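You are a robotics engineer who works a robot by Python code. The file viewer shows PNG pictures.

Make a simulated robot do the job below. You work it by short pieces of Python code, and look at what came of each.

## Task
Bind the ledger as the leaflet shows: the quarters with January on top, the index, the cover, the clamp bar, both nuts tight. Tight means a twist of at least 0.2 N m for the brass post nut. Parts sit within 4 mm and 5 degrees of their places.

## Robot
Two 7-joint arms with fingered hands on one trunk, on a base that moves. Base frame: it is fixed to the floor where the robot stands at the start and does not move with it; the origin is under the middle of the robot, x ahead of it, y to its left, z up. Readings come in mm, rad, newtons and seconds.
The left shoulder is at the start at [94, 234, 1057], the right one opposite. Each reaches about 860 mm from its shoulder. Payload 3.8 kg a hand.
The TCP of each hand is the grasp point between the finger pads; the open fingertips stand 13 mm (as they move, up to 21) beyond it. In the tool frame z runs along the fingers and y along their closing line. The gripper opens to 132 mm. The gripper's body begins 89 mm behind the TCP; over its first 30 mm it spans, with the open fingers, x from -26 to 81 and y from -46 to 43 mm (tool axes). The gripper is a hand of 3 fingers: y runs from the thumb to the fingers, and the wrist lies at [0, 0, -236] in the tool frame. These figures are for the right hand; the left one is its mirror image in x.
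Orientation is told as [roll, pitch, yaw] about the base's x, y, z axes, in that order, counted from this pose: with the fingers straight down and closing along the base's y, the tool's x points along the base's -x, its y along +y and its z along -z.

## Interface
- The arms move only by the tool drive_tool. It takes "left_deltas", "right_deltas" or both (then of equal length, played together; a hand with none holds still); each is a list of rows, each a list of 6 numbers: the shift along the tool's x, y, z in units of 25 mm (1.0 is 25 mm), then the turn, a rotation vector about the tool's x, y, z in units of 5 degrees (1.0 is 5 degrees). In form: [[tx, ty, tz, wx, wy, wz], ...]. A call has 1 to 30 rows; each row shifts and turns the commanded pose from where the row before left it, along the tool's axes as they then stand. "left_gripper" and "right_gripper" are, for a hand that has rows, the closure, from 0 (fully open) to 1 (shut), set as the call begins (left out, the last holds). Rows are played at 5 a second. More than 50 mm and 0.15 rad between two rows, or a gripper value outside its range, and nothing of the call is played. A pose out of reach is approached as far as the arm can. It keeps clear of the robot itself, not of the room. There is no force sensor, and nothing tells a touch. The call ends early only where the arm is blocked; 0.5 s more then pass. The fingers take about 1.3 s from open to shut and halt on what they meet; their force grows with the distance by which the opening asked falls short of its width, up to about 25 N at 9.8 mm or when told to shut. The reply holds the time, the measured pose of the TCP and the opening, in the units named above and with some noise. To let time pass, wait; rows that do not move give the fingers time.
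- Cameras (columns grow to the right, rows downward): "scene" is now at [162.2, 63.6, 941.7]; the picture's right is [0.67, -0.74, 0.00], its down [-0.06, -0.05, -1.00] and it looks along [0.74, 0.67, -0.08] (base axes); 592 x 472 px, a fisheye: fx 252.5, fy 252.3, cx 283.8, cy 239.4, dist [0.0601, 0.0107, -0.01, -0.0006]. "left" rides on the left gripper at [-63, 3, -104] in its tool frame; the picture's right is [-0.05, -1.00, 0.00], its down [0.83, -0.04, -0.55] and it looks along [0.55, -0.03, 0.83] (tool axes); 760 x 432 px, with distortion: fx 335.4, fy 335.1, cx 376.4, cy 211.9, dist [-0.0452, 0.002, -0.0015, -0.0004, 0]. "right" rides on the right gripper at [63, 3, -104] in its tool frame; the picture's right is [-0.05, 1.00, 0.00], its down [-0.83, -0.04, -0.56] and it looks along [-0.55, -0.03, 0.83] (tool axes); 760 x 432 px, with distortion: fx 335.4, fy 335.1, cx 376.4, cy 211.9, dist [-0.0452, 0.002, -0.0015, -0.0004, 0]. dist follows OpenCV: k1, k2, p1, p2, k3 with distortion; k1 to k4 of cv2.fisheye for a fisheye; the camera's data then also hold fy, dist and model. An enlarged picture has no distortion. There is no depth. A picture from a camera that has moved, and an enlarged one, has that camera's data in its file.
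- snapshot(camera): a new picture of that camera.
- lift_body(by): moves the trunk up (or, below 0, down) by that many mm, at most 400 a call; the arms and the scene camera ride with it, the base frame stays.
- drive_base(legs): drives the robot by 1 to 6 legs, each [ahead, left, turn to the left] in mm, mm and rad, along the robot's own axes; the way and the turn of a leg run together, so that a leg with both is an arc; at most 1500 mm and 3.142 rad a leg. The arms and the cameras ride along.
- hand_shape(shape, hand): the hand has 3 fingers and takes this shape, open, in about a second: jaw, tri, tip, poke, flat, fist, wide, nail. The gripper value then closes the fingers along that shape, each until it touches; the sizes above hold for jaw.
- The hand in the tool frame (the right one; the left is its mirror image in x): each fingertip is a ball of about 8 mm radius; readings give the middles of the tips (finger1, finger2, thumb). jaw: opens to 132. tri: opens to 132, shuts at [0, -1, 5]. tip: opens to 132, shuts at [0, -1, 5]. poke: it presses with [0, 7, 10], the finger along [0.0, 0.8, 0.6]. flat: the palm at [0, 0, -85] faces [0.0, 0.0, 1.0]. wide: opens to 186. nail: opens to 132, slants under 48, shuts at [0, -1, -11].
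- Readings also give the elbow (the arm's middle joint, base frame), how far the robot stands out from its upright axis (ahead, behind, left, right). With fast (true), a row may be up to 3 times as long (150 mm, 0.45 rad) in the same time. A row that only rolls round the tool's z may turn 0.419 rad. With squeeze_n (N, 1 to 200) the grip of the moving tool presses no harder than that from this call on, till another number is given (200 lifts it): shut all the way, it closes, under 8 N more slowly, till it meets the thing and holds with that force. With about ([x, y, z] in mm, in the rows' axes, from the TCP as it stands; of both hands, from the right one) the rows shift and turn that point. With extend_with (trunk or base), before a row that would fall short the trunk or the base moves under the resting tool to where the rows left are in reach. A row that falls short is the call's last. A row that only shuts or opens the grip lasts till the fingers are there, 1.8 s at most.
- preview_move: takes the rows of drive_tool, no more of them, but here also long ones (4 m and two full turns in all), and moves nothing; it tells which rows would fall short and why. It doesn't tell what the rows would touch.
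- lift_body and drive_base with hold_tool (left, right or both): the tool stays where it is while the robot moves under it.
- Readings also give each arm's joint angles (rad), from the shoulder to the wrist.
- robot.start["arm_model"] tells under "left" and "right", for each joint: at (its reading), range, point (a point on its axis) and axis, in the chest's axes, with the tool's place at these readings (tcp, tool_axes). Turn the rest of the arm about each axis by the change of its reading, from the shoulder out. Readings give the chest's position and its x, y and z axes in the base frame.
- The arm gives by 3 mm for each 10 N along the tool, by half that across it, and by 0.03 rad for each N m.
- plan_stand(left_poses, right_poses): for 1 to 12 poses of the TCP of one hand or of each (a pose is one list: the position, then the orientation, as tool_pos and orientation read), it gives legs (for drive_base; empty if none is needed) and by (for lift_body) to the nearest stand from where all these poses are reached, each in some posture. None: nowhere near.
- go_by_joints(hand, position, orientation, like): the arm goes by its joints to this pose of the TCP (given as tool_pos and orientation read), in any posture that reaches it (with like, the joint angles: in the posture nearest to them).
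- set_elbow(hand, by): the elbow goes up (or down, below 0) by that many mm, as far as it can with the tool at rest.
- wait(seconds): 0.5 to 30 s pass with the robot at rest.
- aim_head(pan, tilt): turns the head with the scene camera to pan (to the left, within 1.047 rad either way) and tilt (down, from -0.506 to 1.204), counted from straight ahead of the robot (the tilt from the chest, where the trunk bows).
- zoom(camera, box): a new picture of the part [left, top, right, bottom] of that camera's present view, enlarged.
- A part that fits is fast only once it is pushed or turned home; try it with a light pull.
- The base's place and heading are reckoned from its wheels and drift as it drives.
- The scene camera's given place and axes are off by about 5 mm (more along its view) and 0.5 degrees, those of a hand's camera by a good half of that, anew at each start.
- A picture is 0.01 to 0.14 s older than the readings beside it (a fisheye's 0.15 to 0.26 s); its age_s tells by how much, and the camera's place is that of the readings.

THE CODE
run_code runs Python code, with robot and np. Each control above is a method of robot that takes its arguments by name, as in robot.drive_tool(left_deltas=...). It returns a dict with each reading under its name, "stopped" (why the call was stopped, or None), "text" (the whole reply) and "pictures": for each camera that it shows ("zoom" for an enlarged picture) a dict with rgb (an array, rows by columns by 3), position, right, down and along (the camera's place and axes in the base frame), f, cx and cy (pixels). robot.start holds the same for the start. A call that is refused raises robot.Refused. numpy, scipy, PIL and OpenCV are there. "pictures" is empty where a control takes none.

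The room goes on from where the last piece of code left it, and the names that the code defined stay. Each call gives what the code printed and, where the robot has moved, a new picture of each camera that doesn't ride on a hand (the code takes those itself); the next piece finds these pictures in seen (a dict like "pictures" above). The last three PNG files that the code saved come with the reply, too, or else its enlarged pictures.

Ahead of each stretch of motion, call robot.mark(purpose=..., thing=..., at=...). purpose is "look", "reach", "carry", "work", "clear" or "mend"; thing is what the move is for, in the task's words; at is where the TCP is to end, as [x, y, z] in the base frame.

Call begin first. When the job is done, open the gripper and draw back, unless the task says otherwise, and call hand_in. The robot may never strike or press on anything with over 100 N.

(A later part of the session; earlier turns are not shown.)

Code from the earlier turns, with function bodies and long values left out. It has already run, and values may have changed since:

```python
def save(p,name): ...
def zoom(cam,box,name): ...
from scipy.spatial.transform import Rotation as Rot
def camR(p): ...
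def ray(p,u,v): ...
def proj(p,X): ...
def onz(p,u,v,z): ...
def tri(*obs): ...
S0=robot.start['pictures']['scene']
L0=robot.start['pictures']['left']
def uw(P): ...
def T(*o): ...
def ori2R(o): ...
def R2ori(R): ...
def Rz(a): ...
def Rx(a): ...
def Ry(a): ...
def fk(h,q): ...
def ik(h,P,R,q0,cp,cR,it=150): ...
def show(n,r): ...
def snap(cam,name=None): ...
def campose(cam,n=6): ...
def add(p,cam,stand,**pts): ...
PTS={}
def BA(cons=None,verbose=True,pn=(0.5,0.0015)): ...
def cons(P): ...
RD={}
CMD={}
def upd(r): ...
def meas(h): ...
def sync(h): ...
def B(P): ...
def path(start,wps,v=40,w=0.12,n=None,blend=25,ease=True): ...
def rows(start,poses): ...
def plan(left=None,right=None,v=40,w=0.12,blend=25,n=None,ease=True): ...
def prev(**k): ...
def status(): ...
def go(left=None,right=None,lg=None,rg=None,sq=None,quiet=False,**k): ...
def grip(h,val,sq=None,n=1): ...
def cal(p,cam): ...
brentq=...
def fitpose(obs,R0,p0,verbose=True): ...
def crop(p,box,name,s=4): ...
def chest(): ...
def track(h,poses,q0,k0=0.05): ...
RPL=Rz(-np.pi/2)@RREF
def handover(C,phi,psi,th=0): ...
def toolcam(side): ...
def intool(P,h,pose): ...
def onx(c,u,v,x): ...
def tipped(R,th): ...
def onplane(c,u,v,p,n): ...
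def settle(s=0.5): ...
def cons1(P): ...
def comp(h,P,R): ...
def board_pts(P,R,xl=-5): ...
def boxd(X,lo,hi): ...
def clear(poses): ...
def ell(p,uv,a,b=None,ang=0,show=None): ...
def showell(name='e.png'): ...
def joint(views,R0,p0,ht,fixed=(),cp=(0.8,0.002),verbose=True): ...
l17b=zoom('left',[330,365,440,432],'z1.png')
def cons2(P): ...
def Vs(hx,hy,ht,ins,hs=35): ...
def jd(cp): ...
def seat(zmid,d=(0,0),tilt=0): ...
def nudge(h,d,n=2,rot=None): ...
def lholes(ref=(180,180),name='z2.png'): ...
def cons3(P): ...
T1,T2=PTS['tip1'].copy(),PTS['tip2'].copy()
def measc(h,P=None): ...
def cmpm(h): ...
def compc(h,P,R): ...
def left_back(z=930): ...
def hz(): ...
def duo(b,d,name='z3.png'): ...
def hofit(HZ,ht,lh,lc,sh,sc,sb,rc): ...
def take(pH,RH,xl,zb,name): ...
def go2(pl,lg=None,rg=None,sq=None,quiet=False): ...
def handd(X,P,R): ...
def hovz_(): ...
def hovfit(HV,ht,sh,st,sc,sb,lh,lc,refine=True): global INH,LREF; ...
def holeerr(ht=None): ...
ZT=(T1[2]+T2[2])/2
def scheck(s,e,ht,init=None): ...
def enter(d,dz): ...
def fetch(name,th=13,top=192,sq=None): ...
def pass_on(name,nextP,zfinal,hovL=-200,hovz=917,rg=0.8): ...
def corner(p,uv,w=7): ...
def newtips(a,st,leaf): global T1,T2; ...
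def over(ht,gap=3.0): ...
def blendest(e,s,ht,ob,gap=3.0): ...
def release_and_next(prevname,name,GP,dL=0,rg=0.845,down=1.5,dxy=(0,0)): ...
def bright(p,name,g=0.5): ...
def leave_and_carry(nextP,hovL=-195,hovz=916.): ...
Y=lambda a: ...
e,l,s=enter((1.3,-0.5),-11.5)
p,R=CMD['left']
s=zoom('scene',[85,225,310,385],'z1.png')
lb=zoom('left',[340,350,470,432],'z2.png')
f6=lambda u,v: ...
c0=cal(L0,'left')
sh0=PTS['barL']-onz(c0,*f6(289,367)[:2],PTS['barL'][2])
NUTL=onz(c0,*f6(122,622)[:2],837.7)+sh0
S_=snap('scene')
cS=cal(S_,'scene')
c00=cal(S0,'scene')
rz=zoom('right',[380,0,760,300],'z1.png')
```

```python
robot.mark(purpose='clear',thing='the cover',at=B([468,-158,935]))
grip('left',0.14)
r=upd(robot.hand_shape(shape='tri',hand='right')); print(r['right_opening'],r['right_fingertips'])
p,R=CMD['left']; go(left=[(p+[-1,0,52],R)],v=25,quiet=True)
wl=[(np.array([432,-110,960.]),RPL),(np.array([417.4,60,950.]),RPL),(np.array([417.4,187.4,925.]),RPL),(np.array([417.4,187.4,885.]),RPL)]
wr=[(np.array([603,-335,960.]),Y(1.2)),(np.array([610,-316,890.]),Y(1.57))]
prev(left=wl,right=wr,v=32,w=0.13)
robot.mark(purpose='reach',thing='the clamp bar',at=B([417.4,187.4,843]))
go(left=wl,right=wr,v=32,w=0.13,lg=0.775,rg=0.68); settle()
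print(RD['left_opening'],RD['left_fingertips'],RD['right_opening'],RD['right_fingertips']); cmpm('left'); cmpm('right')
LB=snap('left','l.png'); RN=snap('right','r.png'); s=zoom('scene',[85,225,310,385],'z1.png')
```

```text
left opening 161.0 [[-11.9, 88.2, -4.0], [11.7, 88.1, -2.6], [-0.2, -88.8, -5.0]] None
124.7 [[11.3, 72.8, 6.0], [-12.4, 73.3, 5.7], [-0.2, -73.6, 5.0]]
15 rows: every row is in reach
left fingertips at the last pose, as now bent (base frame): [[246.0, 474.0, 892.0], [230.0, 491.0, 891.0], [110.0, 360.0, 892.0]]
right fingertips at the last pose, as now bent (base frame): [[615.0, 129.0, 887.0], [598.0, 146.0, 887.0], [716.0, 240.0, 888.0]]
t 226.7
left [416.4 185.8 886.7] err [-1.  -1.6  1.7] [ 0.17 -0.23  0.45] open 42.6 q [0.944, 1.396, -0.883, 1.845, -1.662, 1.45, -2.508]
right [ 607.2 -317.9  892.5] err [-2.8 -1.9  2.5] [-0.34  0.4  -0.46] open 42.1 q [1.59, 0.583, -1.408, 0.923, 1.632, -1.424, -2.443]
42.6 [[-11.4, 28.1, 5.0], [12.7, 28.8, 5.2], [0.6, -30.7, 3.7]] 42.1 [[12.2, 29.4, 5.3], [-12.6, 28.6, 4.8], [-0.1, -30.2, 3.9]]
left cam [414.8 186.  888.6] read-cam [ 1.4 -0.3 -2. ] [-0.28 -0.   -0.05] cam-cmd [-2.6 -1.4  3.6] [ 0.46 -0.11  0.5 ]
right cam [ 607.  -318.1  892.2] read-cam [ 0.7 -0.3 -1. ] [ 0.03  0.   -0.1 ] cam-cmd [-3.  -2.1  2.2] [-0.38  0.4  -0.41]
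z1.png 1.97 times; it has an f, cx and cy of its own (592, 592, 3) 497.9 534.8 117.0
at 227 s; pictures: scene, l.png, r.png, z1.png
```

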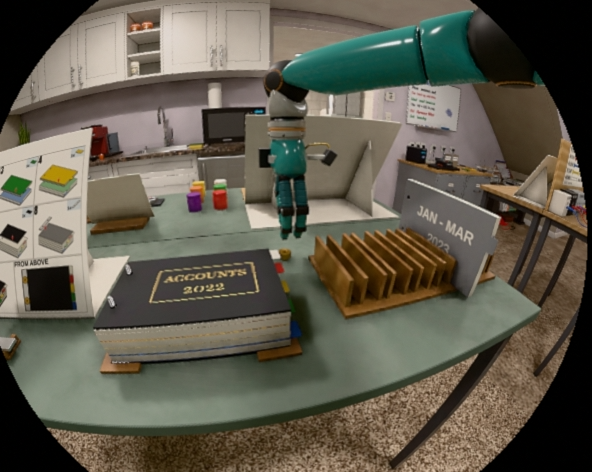

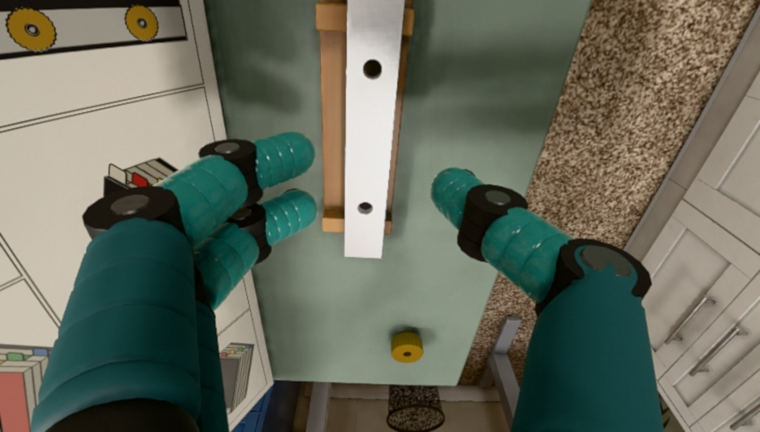

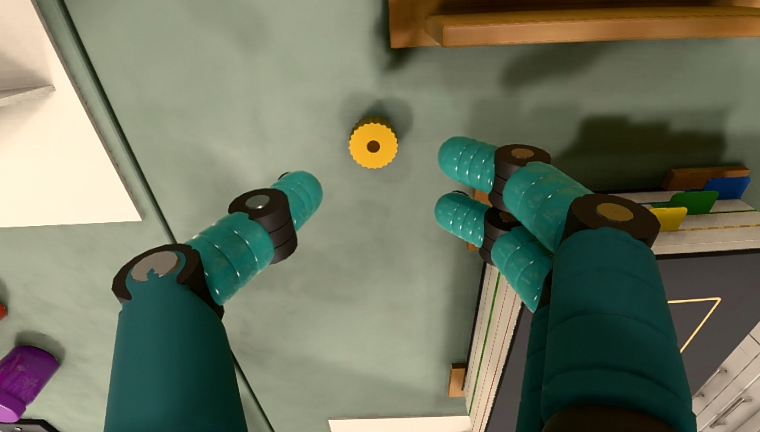

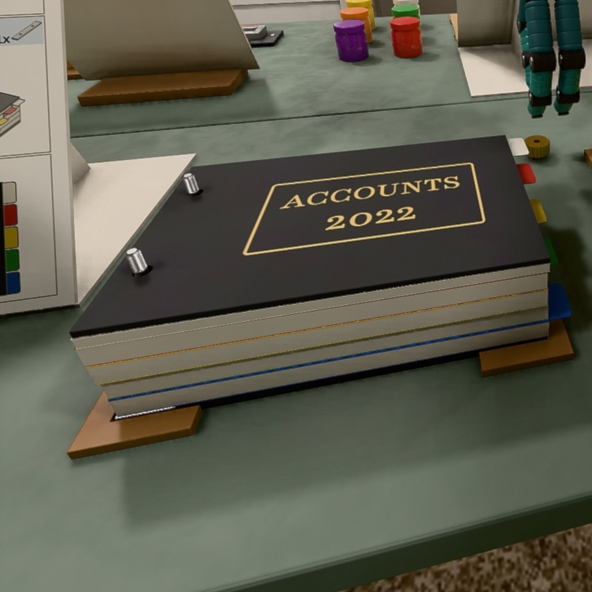

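```python
lb=zoom('left',[290,40,450,270],'z1.png'); ln=zoom('left',[370,315,445,380],'z2.png'); rn=zoom('right',[330,100,420,185],'z3.png')
```

```text
z1.png 1.87 times; it has an f, cx and cy of its own (434, 760, 3) 626.0 392.0 325.1
z2.png 6.46 times; it has an f, cx and cy of its own (434, 760, 3) 2167.6 175.5 -670.8
z3.png 5.07 times; it has an f, cx and cy of its own (434, 760, 3) 1702.1 386.8 570.9
at 227 s; pictures: z1.png, z2.png, z3.png
```

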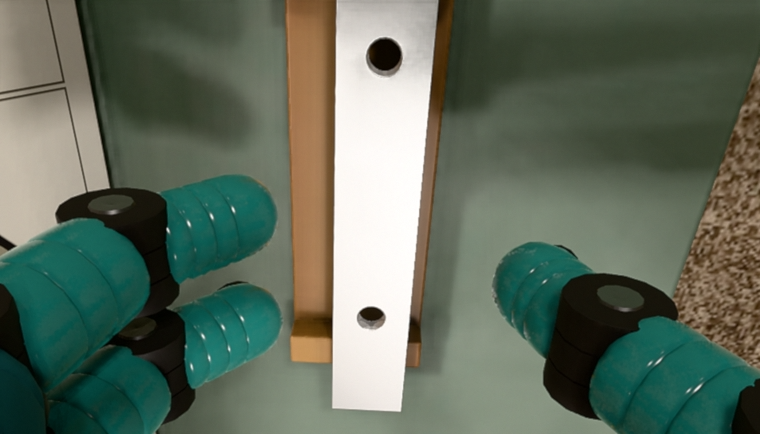

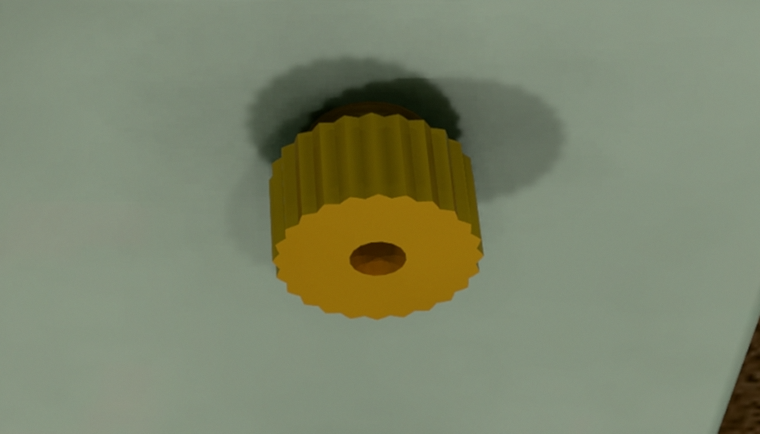

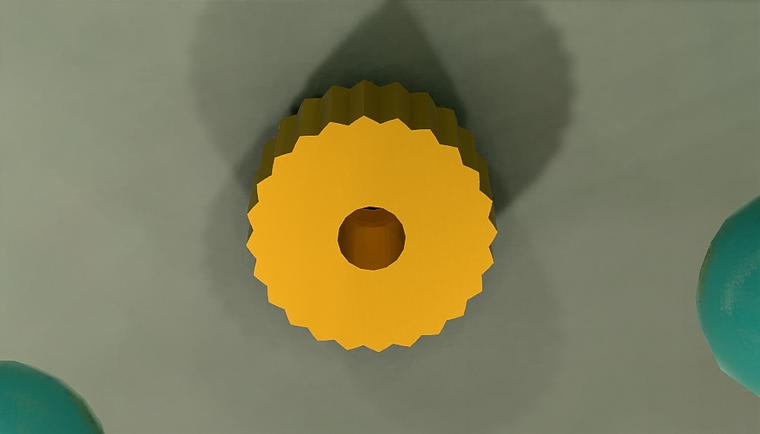

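```python
c=cal(lb,'left')
for z in (838,839.5,841):
    a,b=onz(c,384,56.5,z),onz(c,371,318,z); print(z,a.round(1),b.round(1),np.linalg.norm(a-b).round(2))
zb_=brentq(lambda z:np.linalg.norm(onz(c,384,56.5,z)-onz(c,371,318,z))-70,820,860); print('bar top by hole spacing',zb_)
a,b=onz(c,384,56.5,zb_),onz(c,371,318,zb_); BARC=(a+b)/2; BARD=(b-a)/70; print(BARC,BARD)
print('corners',onz(c,332,408,zb_),onz(c,401,412,zb_),onz(c,336,2,zb_),onz(c,438,2,zb_),'hole dia',np.linalg.norm(onz(c,365.5,56,zb_)-onz(c,402.5,57,zb_)))
c2=cal(l17b,'left'); o1=onz(c2,458,293,839.5); o,d=ray(c2,463,266); t=(o1[1]-o[1])/d[1]; print('thickness',839.5-(o+t*d)[2])
c=cal(rn,'right'); NR=onz(c,371.5,238,837.5); print('nut R',NR,'dia',np.linalg.norm(onz(c,246,245,837.5)-onz(c,498,231,837.5)),'bore',np.linalg.norm(onz(c,337.5,238,837.5)-onz(c,405.5,238,837.5)))
c=cal(ln,'left'); NUTL=onz(c,377.5,258.5,837.5); print('nut L',NUTL,'dia',np.linalg.norm(onz(c,272,260,837.5)-onz(c,484,255,837.5)))
e1=onz(c,381,195,837.5); o,d=ray(c,372,113); print('knurl bottom z',(o+d*(e1[1]-o[1])/d[1])[2])
pm,Rm=measc('right',rn); print('nut in right tool',Rm.T@(NR-pm)); pm,Rm=measc('left',lb); print('bar in left tool',Rm.T@(BARC-pm),Rm.T@BARD)
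for h,P in(('left',lb),('right',RN)):
    pm,Rm=measc(h,P); print(h,proj(cal(P,h),[pm+Rm@np.array(t) for t in RD[h+'_fingertips']]).round(1).tolist())
```

```text
838 [417.5 153.6 838. ] [417.5 224.7 838. ] 71.09
839.5 [417.5 153.3 839.5] [417.5 223.7 839.5] 70.39
841 [417.5 153.  841. ] [417.5 222.7 841. ] 69.69
bar top by hole spacing 840.3280897753247
[417.515 188.168 840.328] [0.001 1.    0.   ]
corners [428.461 257.816 840.328] [406.585 258.188 840.328] [428.322 142.88  840.328] [406.509 141.584 840.328] hole dia 8.285615806123998
thickness 4.607920644846445
nut R [ 610.52  -314.514  837.5  ] dia 24.91454625775702 bore 6.709956370493788
nut L [379.48  358.134 837.5  ] dia 25.12630614135112
knurl bottom z 826.4377024018881
nut in right tool [-3.996 -3.898 54.618]
bar in left tool [ 1.728  2.687 48.284] [1.    0.009 0.008]
left [[237.3, 220.1], [244.1, 328.2], [543.0, 293.5]]
right [[464.2, 155.1], [456.4, 214.2], [300.9, 194.3]]
at 227 s; pictures: none, as the robot has not moved
```

```python
def toolshift(h,d,R=None):
    p,Rc=CMD[h]; return (p+measc(h)[1]@np.array(d,float),Rc if R is None else R)
tl=toolshift('left',[1.7,3.5,44.3],Rz(np.radians(-0.5))@Rx(np.radians(-0.4))@CMD['left'][1]); tr=toolshift('right',[-4,-5.3,54.6],Rx(np.radians(0.35))@Ry(np.radians(-0.4))@CMD['right'][1])
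robot.mark(purpose='reach',thing='the clamp bar and a post nut',at=B(tl[0]))
go(left=[(tl[0]+[0,0,22],tl[1]),tl],right=[(tr[0]+[0,0,28],tr[1]),tr],v=14,blend=12); settle()
cmpm('left'); cmpm('right')
lb=zoom('left',[250,40,510,330],'z1.png'); rn=zoom('right',[260,100,500,280],'z2.png'); sn=zoom('scene',[255,220,325,290],'z3.png')
pm,Rm=measc('right',rn); print('nut in right tool',Rm.T@(NR-pm)); pm,Rm=measc('left',lb); print('bar in left tool',Rm.T@(BARC-pm),Rm.T@BARD)
```

```text
t 228.7
left [419.5 188.3 844.3] err [-1.5 -1.2  3.6] [ 0.11 -0.    0.43] open 42.6 q [0.895, 1.339, -0.918, 1.78, -1.721, 1.381, -2.545]
right [ 614.  -312.7  838. ] err [-0.9 -0.3  2.7] [-0.52  0.29 -0.06] open 42.1 q [1.517, 0.497, -1.412, 0.805, 1.587, -1.346, -2.496]
left cam [420.1 189.  843.9] read-cam [-0.8 -0.6  0.4] [-0.09  0.08 -0.04] cam-cmd [-0.9 -0.5  3.2] [ 0.32 -0.08  0.47]
right cam [ 614.  -313.3  838. ] read-cam [-0.   0.4  0.1] [-0.01  0.08  0.07] cam-cmd [-1.  -0.9  2.7] [-0.52  0.2  -0.13]
z1.png 1.47 times; it has an f, cx and cy of its own (434, 760, 3) 493.6 374.2 257.4
z2.png 2.39 times; it has an f, cx and cy of its own (434, 760, 3) 800.9 371.0 269.8
z3.png 8.31 times; it has an f, cx and cy of its own (592, 592, 3) 2098.8 243.1 163.0
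nut in right tool [1.217 3.471 0.52 ]
bar in left tool [-0.798 -2.553  3.574] [ 1.     0.    -0.001]
at 229 s; pictures: scene, z1.png, z2.png, z3.png
```

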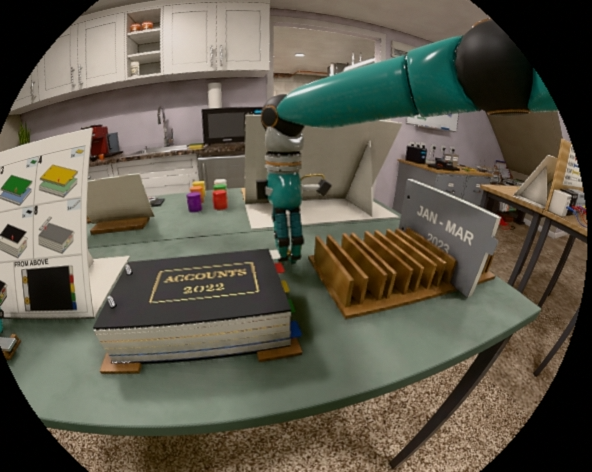

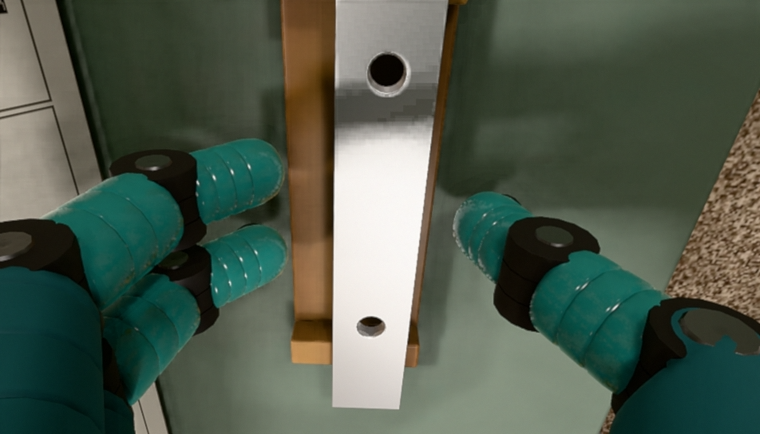

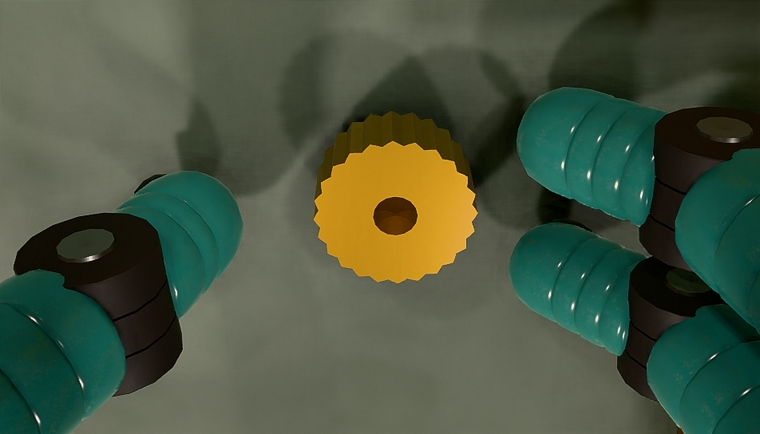

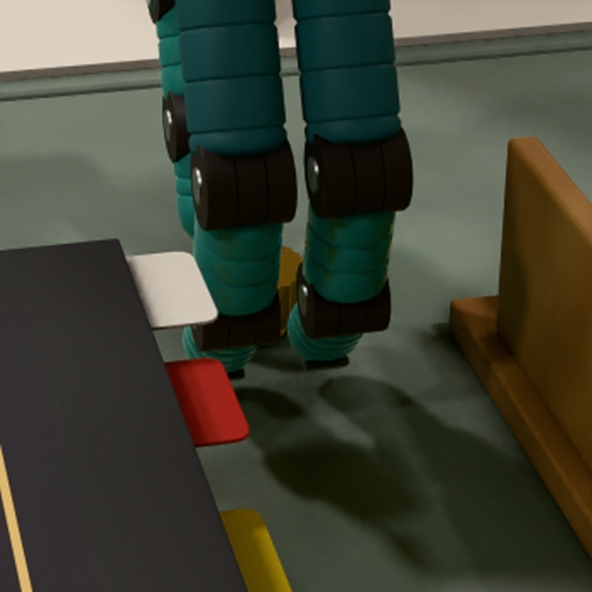

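```python
robot.mark(purpose='look',thing='the clamp bar',at=B(CMD['left'][0]))
r=upd(robot.aim_head(pan=0.5,tilt=0.5)); settle()
def zoomat(cam,X,half,name=None,aspect=1.0):
    P=robot.snapshot(camera=cam)['pictures'][cam]; u,v=proj(cal(P,cam),X)[0]; H_,W__=P['rgb'].shape[:2]
    box=[max(0,int(u-half*aspect)),max(0,int(v-half)),min(W__,int(u+half*aspect)),min(H_,int(v+half))]
    p=robot.zoom(camera=cam,box=box)['pictures']['zoom']
    if name: save(p,name)
    return p
sb=zoomat('scene',BARC,40,'z1.png'); st=zoomat('scene',(T1+T2)/2,40,'z2.png')
c=cal(sb,'scene'); print(c['position'],proj(c,[PTS['barR'],PTS['barL']])); pm,Rm=measc('left'); print(proj(c,[pm+Rm@np.array(t) for t in RD['left_fingertips']]),sb['f'])
print(proj(cal(st,'scene'),[T1,T2]))
```

```text
[ 196.592 -151.951 1059.728] [[410.966 332.099]
 [236.735 262.32 ]]
[[435.595 257.393]
 [378.492 235.904]
 [222.983 340.435]] 1573.4
[[218.073 389.434]
 [353.63  220.255]]
at 231 s; pictures: scene, z1.png, z2.png
```

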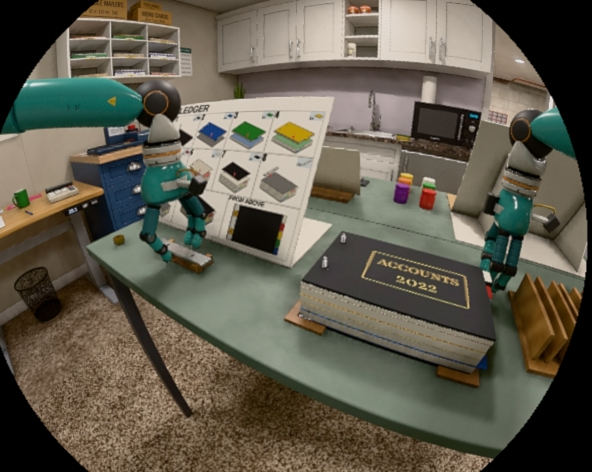

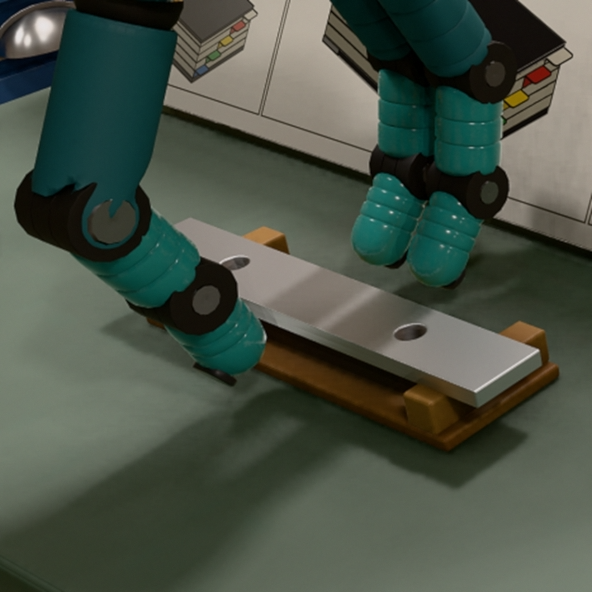

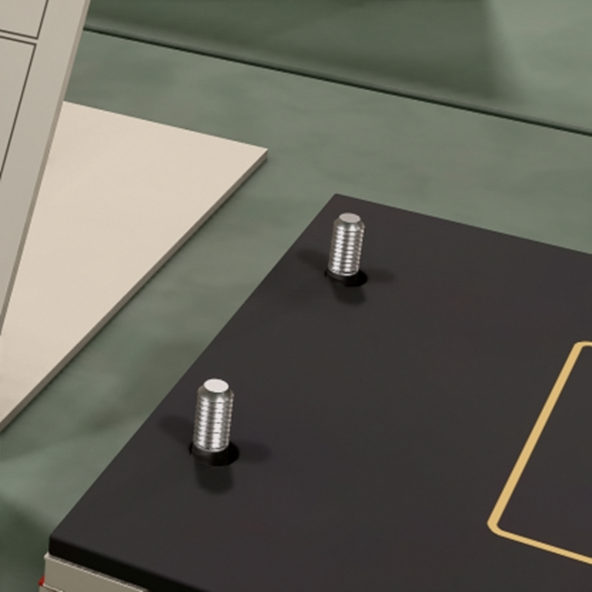

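```python
robot.mark(purpose='reach',thing='the clamp bar and a post nut',at=B(CMD['left'][0]))
go(left=[toolshift('left',[-0.5,-1.5,0])],right=[toolshift('right',[1.8,0.8,0.3])],n=1,ease=False,lg=1.0,rg=1.0,quiet=True)
r=upd(robot.drive_tool(left_deltas=[[0.]*6],right_deltas=[[0.]*6],left_gripper=1.0,right_gripper=1.0)); settle()
print(RD['left_opening'],RD['left_fingertips'],RD['right_opening'],RD['right_fingertips'])
lb=zoom('left',[250,40,510,330],'z1.png'); rn=zoom('right',[260,100,500,280],'z2.png'); sb=zoomat('scene',BARC,40,'z3.png')
```

```text
20.0 [[-12.1, 16.8, 4.6], [11.6, 15.4, 5.2], [0.3, -17.1, 3.3]] 16.2 [[11.5, 13.9, 3.9], [-11.2, 17.4, 4.6], [-0.2, -15.0, 4.3]]
z1.png 1.47 times; it has an f, cx and cy of its own (434, 760, 3) 493.6 374.2 257.4
z2.png 2.39 times; it has an f, cx and cy of its own (434, 760, 3) 800.9 371.0 269.8
at 233 s; pictures: scene, z1.png, z2.png, z3.png
```

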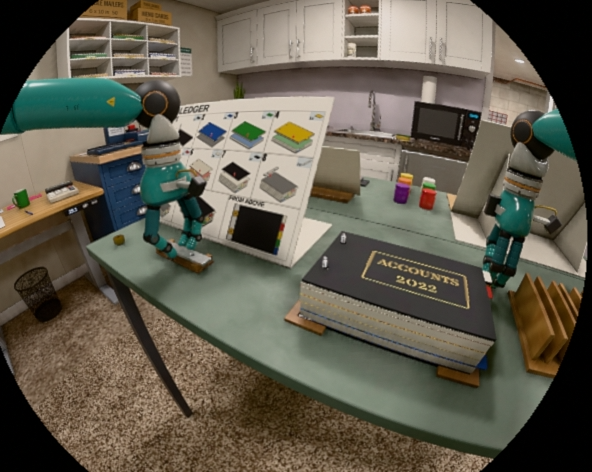

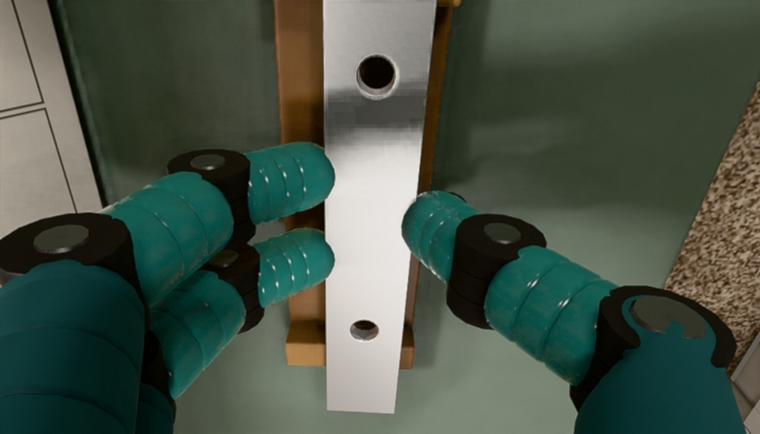

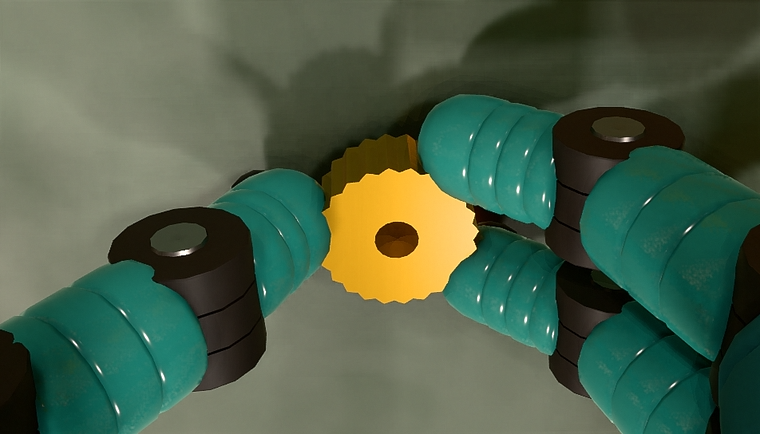

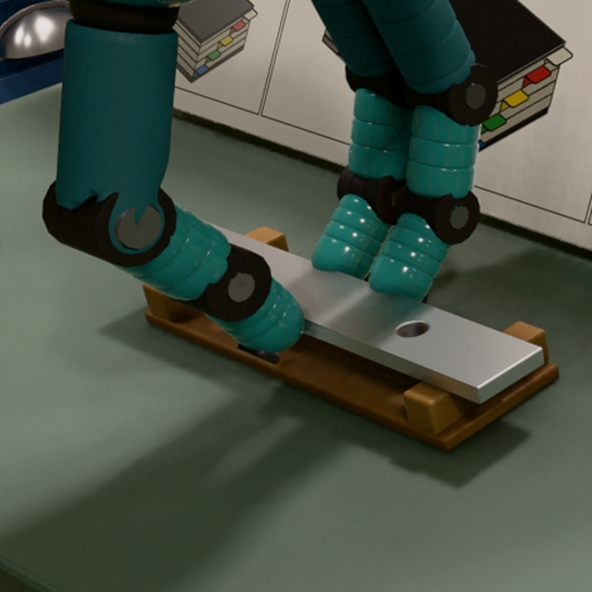

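```python
pL,RL_=CMD['left']; pR,RR_=CMD['right']
RBAR=Rz(np.pi/2)@RL_
wl=[(pL+[0,0,60],RL_),(np.array([435,70,950.]),Rz(0.9)@RL_),(np.array([470,-20,935.]),RBAR),(np.array([470.5,-47,913.]),RBAR)]
wr=[(pR+[0,0,110],RR_),(np.array([540,-310,985.]),Rz(0.5)@RR_)]
prev(left=wl,right=wr,v=24,w=0.11)
robot.mark(purpose='carry',thing='the clamp bar',at=B([470.3,-71,893]))
go(left=wl,right=wr,v=24,w=0.11); settle()
print(RD['left_opening'],RD['left_fingertips'],RD['right_opening'],RD['right_fingertips'])
lb=zoom('left',[250,40,530,330],'z1.png'); rn=zoom('right',[260,100,500,280],'z2.png'); sb=zoomat('scene',[470,-58,905],42,'z3.png')
```

```text
21 rows: every row is in reach
left fingertips at the last pose, as now bent (base frame): [[373.0, 309.0, 910.0], [355.0, 293.0, 910.0], [387.0, 277.0, 912.0]]
right fingertips at the last pose, as now bent (base frame): [[612.0, 128.0, 984.0], [589.0, 133.0, 983.0], [610.0, 159.0, 984.0]]
t 238.0
left [470.7 -48.1 916.3] err [ 0.2 -1.1  3.3] [ 0.23 -0.06  0.22] open 20.0 q [1.279, 0.803, -0.974, 1.709, -1.792, 1.705, -0.51]
right [ 539.1 -311.4  988.3] err [-0.9 -1.4  3.3] [ 0.11  0.51 -0.17] open 16.2 q [1.681, 0.819, -1.326, 1.408, 1.689, -1.546, -2.667]
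20.0 [[-12.1, 16.8, 4.6], [11.6, 15.4, 5.2], [0.3, -17.1, 3.3]] 16.2 [[11.5, 13.9, 3.9], [-11.2, 17.4, 4.6], [-0.2, -15.0, 4.3]]
z1.png 1.47 times; it has an f, cx and cy of its own (434, 760, 3) 492.4 359.0 257.4
z2.png 2.39 times; it has an f, cx and cy of its own (434, 760, 3) 800.9 371.0 269.8
at 238 s; pictures: scene, z1.png, z2.png, z3.png
```

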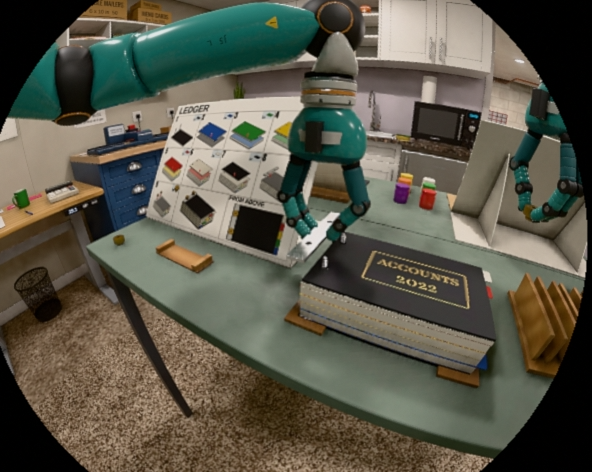

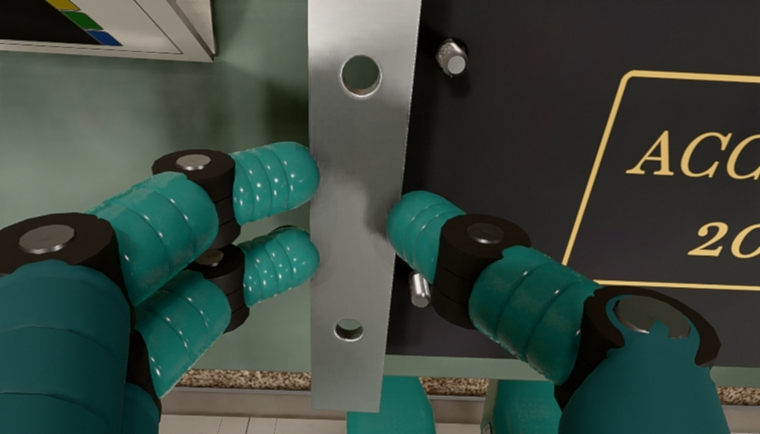

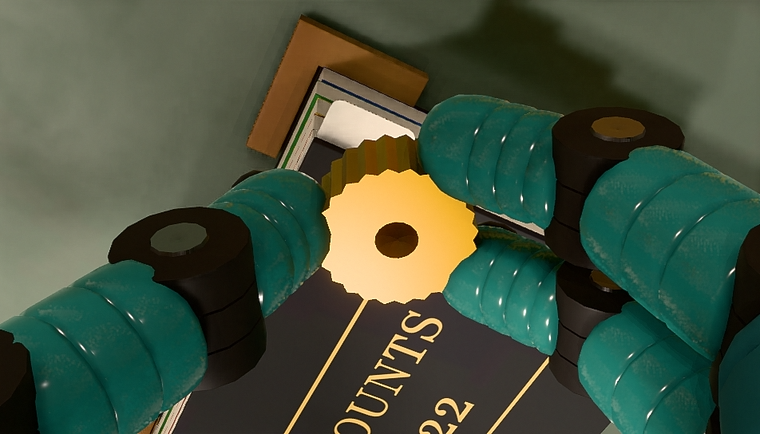

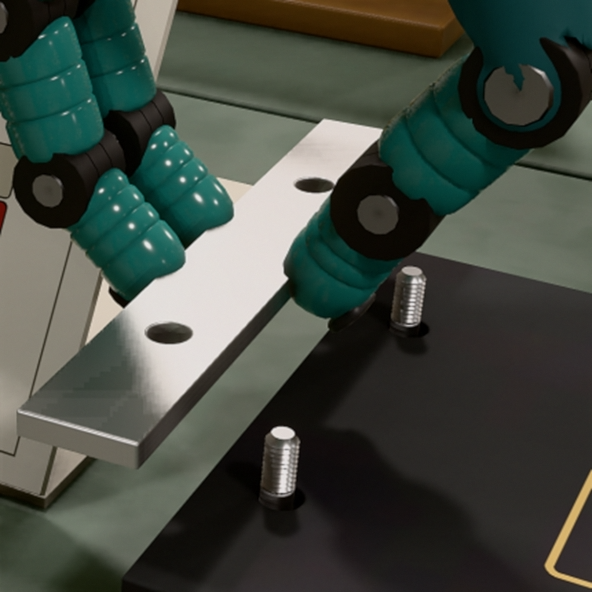

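```python
lh=[ell(lb,(360.5,76),21,21),ell(lb,(348.5,329),14,11)]; lt=[ell(lb,(455.5,64.5),9.5,9.5),ell(lb,(421,301.5),6.5,5)]
sh=[ell(sb,(314,185),20,7),ell(sb,(169,332),24,11)]; stp=[ell(sb,(412,271),10,4),ell(sb,(282,433),12.5,6.5)]; showell()
print(np.round(lh+lt+sh+stp,1).tolist())
print('tips',tri((cal(lb,'left'),*lt[1]),(cal(sb,'scene'),*stp[1])),tri((cal(lb,'left'),*lt[0]),(cal(sb,'scene'),*stp[0])),T1,T2)
V={'scene':[(sb,(35,0,2.5),(313.5,184.5),1,0),(sb,(-35,0,2.5),(168.5,331.5),1,0),(sb,T2,stp[0],.6,1),(sb,T1,stp[1],.6,1),(sb,(-70,11,2.5),(17.5,410.5),2,0),(sb,(-70,-11,2.5),(137.5,442.5),2,0),(sb,(-70,-11,-2.5),(135.5,466.5),2,0),(sb,(70,11,2.5),(323.5,119.5),2,0)],
   'left':[(lb,(35,0,2.5),(360,75.5),.6,0),(lb,(-35,0,2.5),(348,328.5),.6,0),(lb,T2,lt[0],.5,1),(lb,T1,lt[1],.6,1),(lb,(-70,11,2.5),(311.5,409.5),1,0),(lb,(-70,-11,2.5),(378.5,411.5),1,0)]}
pBar,RBar=joint(V,np.eye(3),[470,-48,910],2.5,cp=(1.2,0.002)); print(pBar,np.degrees(Rot.from_matrix(RBar).as_rotvec()),'offset',pBar-[0,0,2.5]-(T1+T2)/2)
pm,Rm=measc('left',lb); print('in hand',Rm.T@(pBar-pm))
```

```text
[[360.6, 74.8], [348.8, 328.3], [456.0, 64.4], [419.0, 300.2], [314.8, 185.2], [169.0, 333.0], [411.5, 270.5], [282.5, 432.4]]
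tips (array([436.857, -69.301, 897.57 ]), array([0.511, 0.511])) (array([505.762, -69.868, 898.139]), array([0.243, 0.243])) [434.946 -71.056 898.319] [504.945 -71.346 898.319]
res [-0.1  0.3  0.2 -0.5  1.  -0.1 -0.8  0.  -1.3 -0.7  0.1  0.1  0.9  1.6 -0.2 -0.2 -0.1 -0.2  0.6  0.3 -0.9 -0.1  2.   0.5 -0.6 -1.3 -0.2  0.9]
cam corr [-1.3 -0.5  0.3 -0.  -0.  -1.  -0.2 -1.   2.  -0.3  0.5  1.1] sd [0.14 0.13 0.16 1.76 0.31 0.22]
[469.549 -48.997 909.859] [-2.084 -0.071  0.021] offset [-0.396 22.203  9.04 ]
in hand [ 0.124 -1.141  5.042]
at 238 s; pictures: e.png
```

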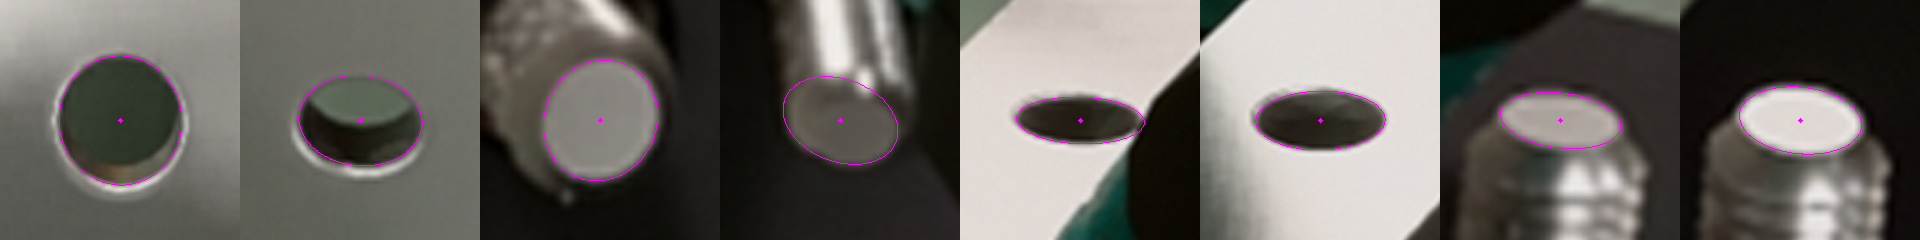

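```python
p,R=CMD['left']; go(left=[(p+[0.4,-22.2,-2],R),(p+[0.4,-22.2,-6],R)],v=10,blend=8,quiet=True); settle()
lb2=zoom('left',[320,50,440,170],'z1.png'); lb3=zoom('left',[320,220,420,300],'z2.png'); sb2=zoomat('scene',[470,-71,903],38,'z3.png')
pm2,Rm2=measc('left',lb2); print(pm2-pm)
```

```text
z1.png 3.57 times; it has an f, cx and cy of its own (434, 760, 3) 1196.9 366.7 583.9
z2.png 5.39 times; it has an f, cx and cy of its own (434, 760, 3) 1808.8 414.6 -43.8
[  1.938 -22.972  -4.943]
at 240 s; pictures: scene, z1.png, z2.png, z3.png
```

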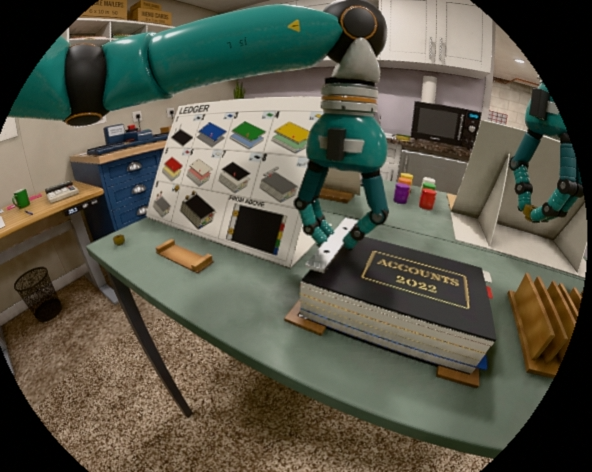

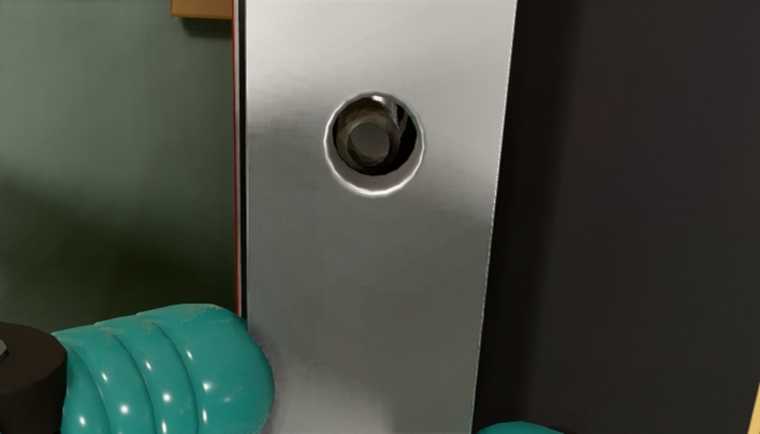

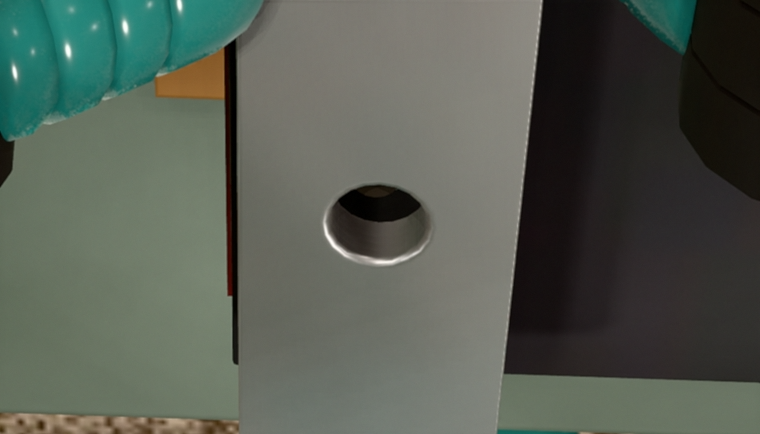

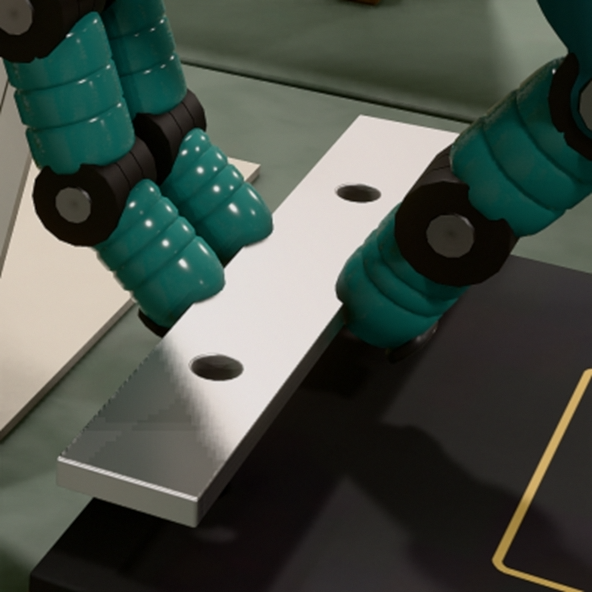

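```python
c=cal(lb2,'left')
for top in (906.3,907.3,908.3):
    c_=dict(c); 
    h=onz(c,374.5,144,top); t=onz(c,370,143,ZT); print(top,'hole - tip',(h-t).round(2))
V={'scene':[(sb2,(35,0,2.5),(357.5,192.5),1,0),(sb2,(-35,0,2.5),(216.5,367),1,0),(sb2,(-70,11,2.5),(57,458),2,0),(sb2,(-70,-11,2.5),(197.5,499),2,0),(sb2,(-70,-11,-2.5),(195.5,526.5),2,0),(sb2,(70,11,2.5),(360,115),2,0)],
   'left':[(lb2,(35,0,2.5),(374.5,144),1,0),(lb3,(-35,0,2.5),(377.5,224.5),1,0),(lb2,T2,(370,143),1,1)]}
c=cal(sb2,'scene'); print(proj(c,[T1+[0,0,9],T2+[0,0,9]]))
pBar2,RBar2=joint(V,np.eye(3),[470,-71,905],2.5,cp=(1.5,0.002)); print(pBar2,np.degrees(Rot.from_matrix(RBar2).as_rotvec()),'offset',pBar2-[0,0,2.5]-(T1+T2)/2)
```

```text
906.3 hole - tip [ 1.73 -0.29  7.98]
907.3 hole - tip [ 1.95 -0.27  8.98]
908.3 hole - tip [ 2.18 -0.26  9.98]
[[212.407 369.187]
 [356.489 196.029]]
res [ 0.7  0.3  0.  -0.9 -1.   0.4 -0.2 -0.1  0.1  0.8 -0.1  0.1 -0.4 -0.1  0.3  0.   0.   0.1]
cam corr [-1.1 -0.3  0.1 -0.   0.1 -0.7 -0.1 -0.4  0.1 -0.1  0.1  0.7] sd [0.29 0.13 1.13 1.85 0.43 0.21]
[471.735 -71.565 903.743] [-2.381 -0.353 -0.219] offset [ 1.789 -0.364  2.924]
at 240 s; pictures: none, as the robot has not moved
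```

```python
p,R=CMD['left']; go(left=[(p+[-1.7,0.3,-1.2],R),(p+[-1.7,0.3,-9.3],R)],v=4,blend=0,n=4,ease=False,quiet=True); settle()
lb2=zoom('left',[320,50,440,170],'z1.png'); lb3=zoom('left',[320,220,420,300],'z2.png'); sb2=zoomat('scene',[470,-71,896],38,'z3.png')
print(measc('left',lb2)[0]-pm2,RD['left_fingertips'])
```

```text
z1.png 3.57 times; it has an f, cx and cy of its own (434, 760, 3) 1196.9 366.7 583.9
z2.png 5.39 times; it has an f, cx and cy of its own (434, 760, 3) 1808.8 414.6 -43.8
[ -3.701   0.519 -11.134] [[-12.1, 15.5, 3.4], [11.6, 15.4, 5.2], [0.3, -17.1, 3.3]]
at 242 s; pictures: scene, z1.png, z2.png, z3.png
```

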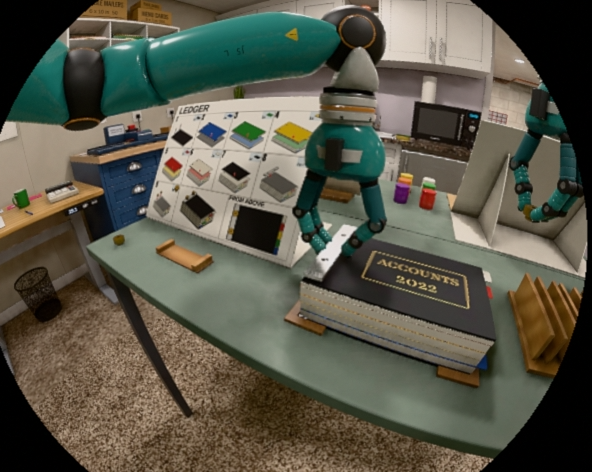

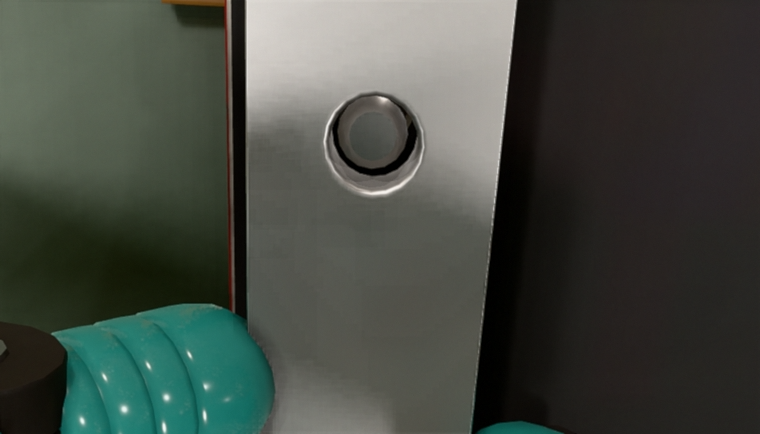

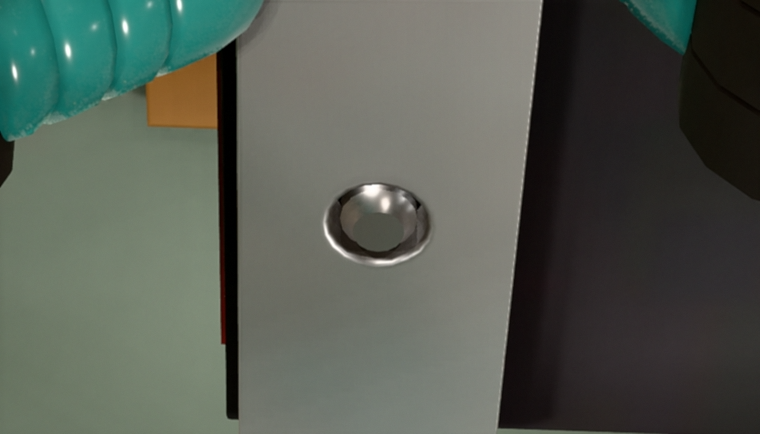

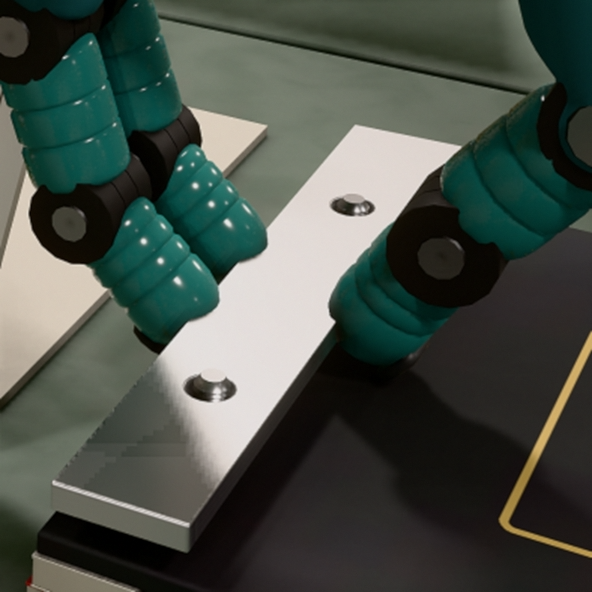

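```python
robot.mark(purpose='clear',thing='the clamp bar',at=B([470,-71,945]))
grip('left',0.775); settle()
sb3=zoomat('scene',[470,-71,892],38,'z1.png')
pm,Rm=measc('right'); sn=zoomat('scene',pm+Rm@[-2,3,8],22,'z2.png'); rn=zoom('right',[335,145,435,240],'z3.png')
```

```text
left opening 42.3 [[-12.1, 28.4, 5.2], [11.6, 29.5, 5.1], [0.4, -30.1, 4.0]] None
z3.png 4.56 times; it has an f, cx and cy of its own (434, 760, 3) 1528.4 340.5 305.7
at 244 s; pictures: scene, z1.png, z2.png, z3.png
```

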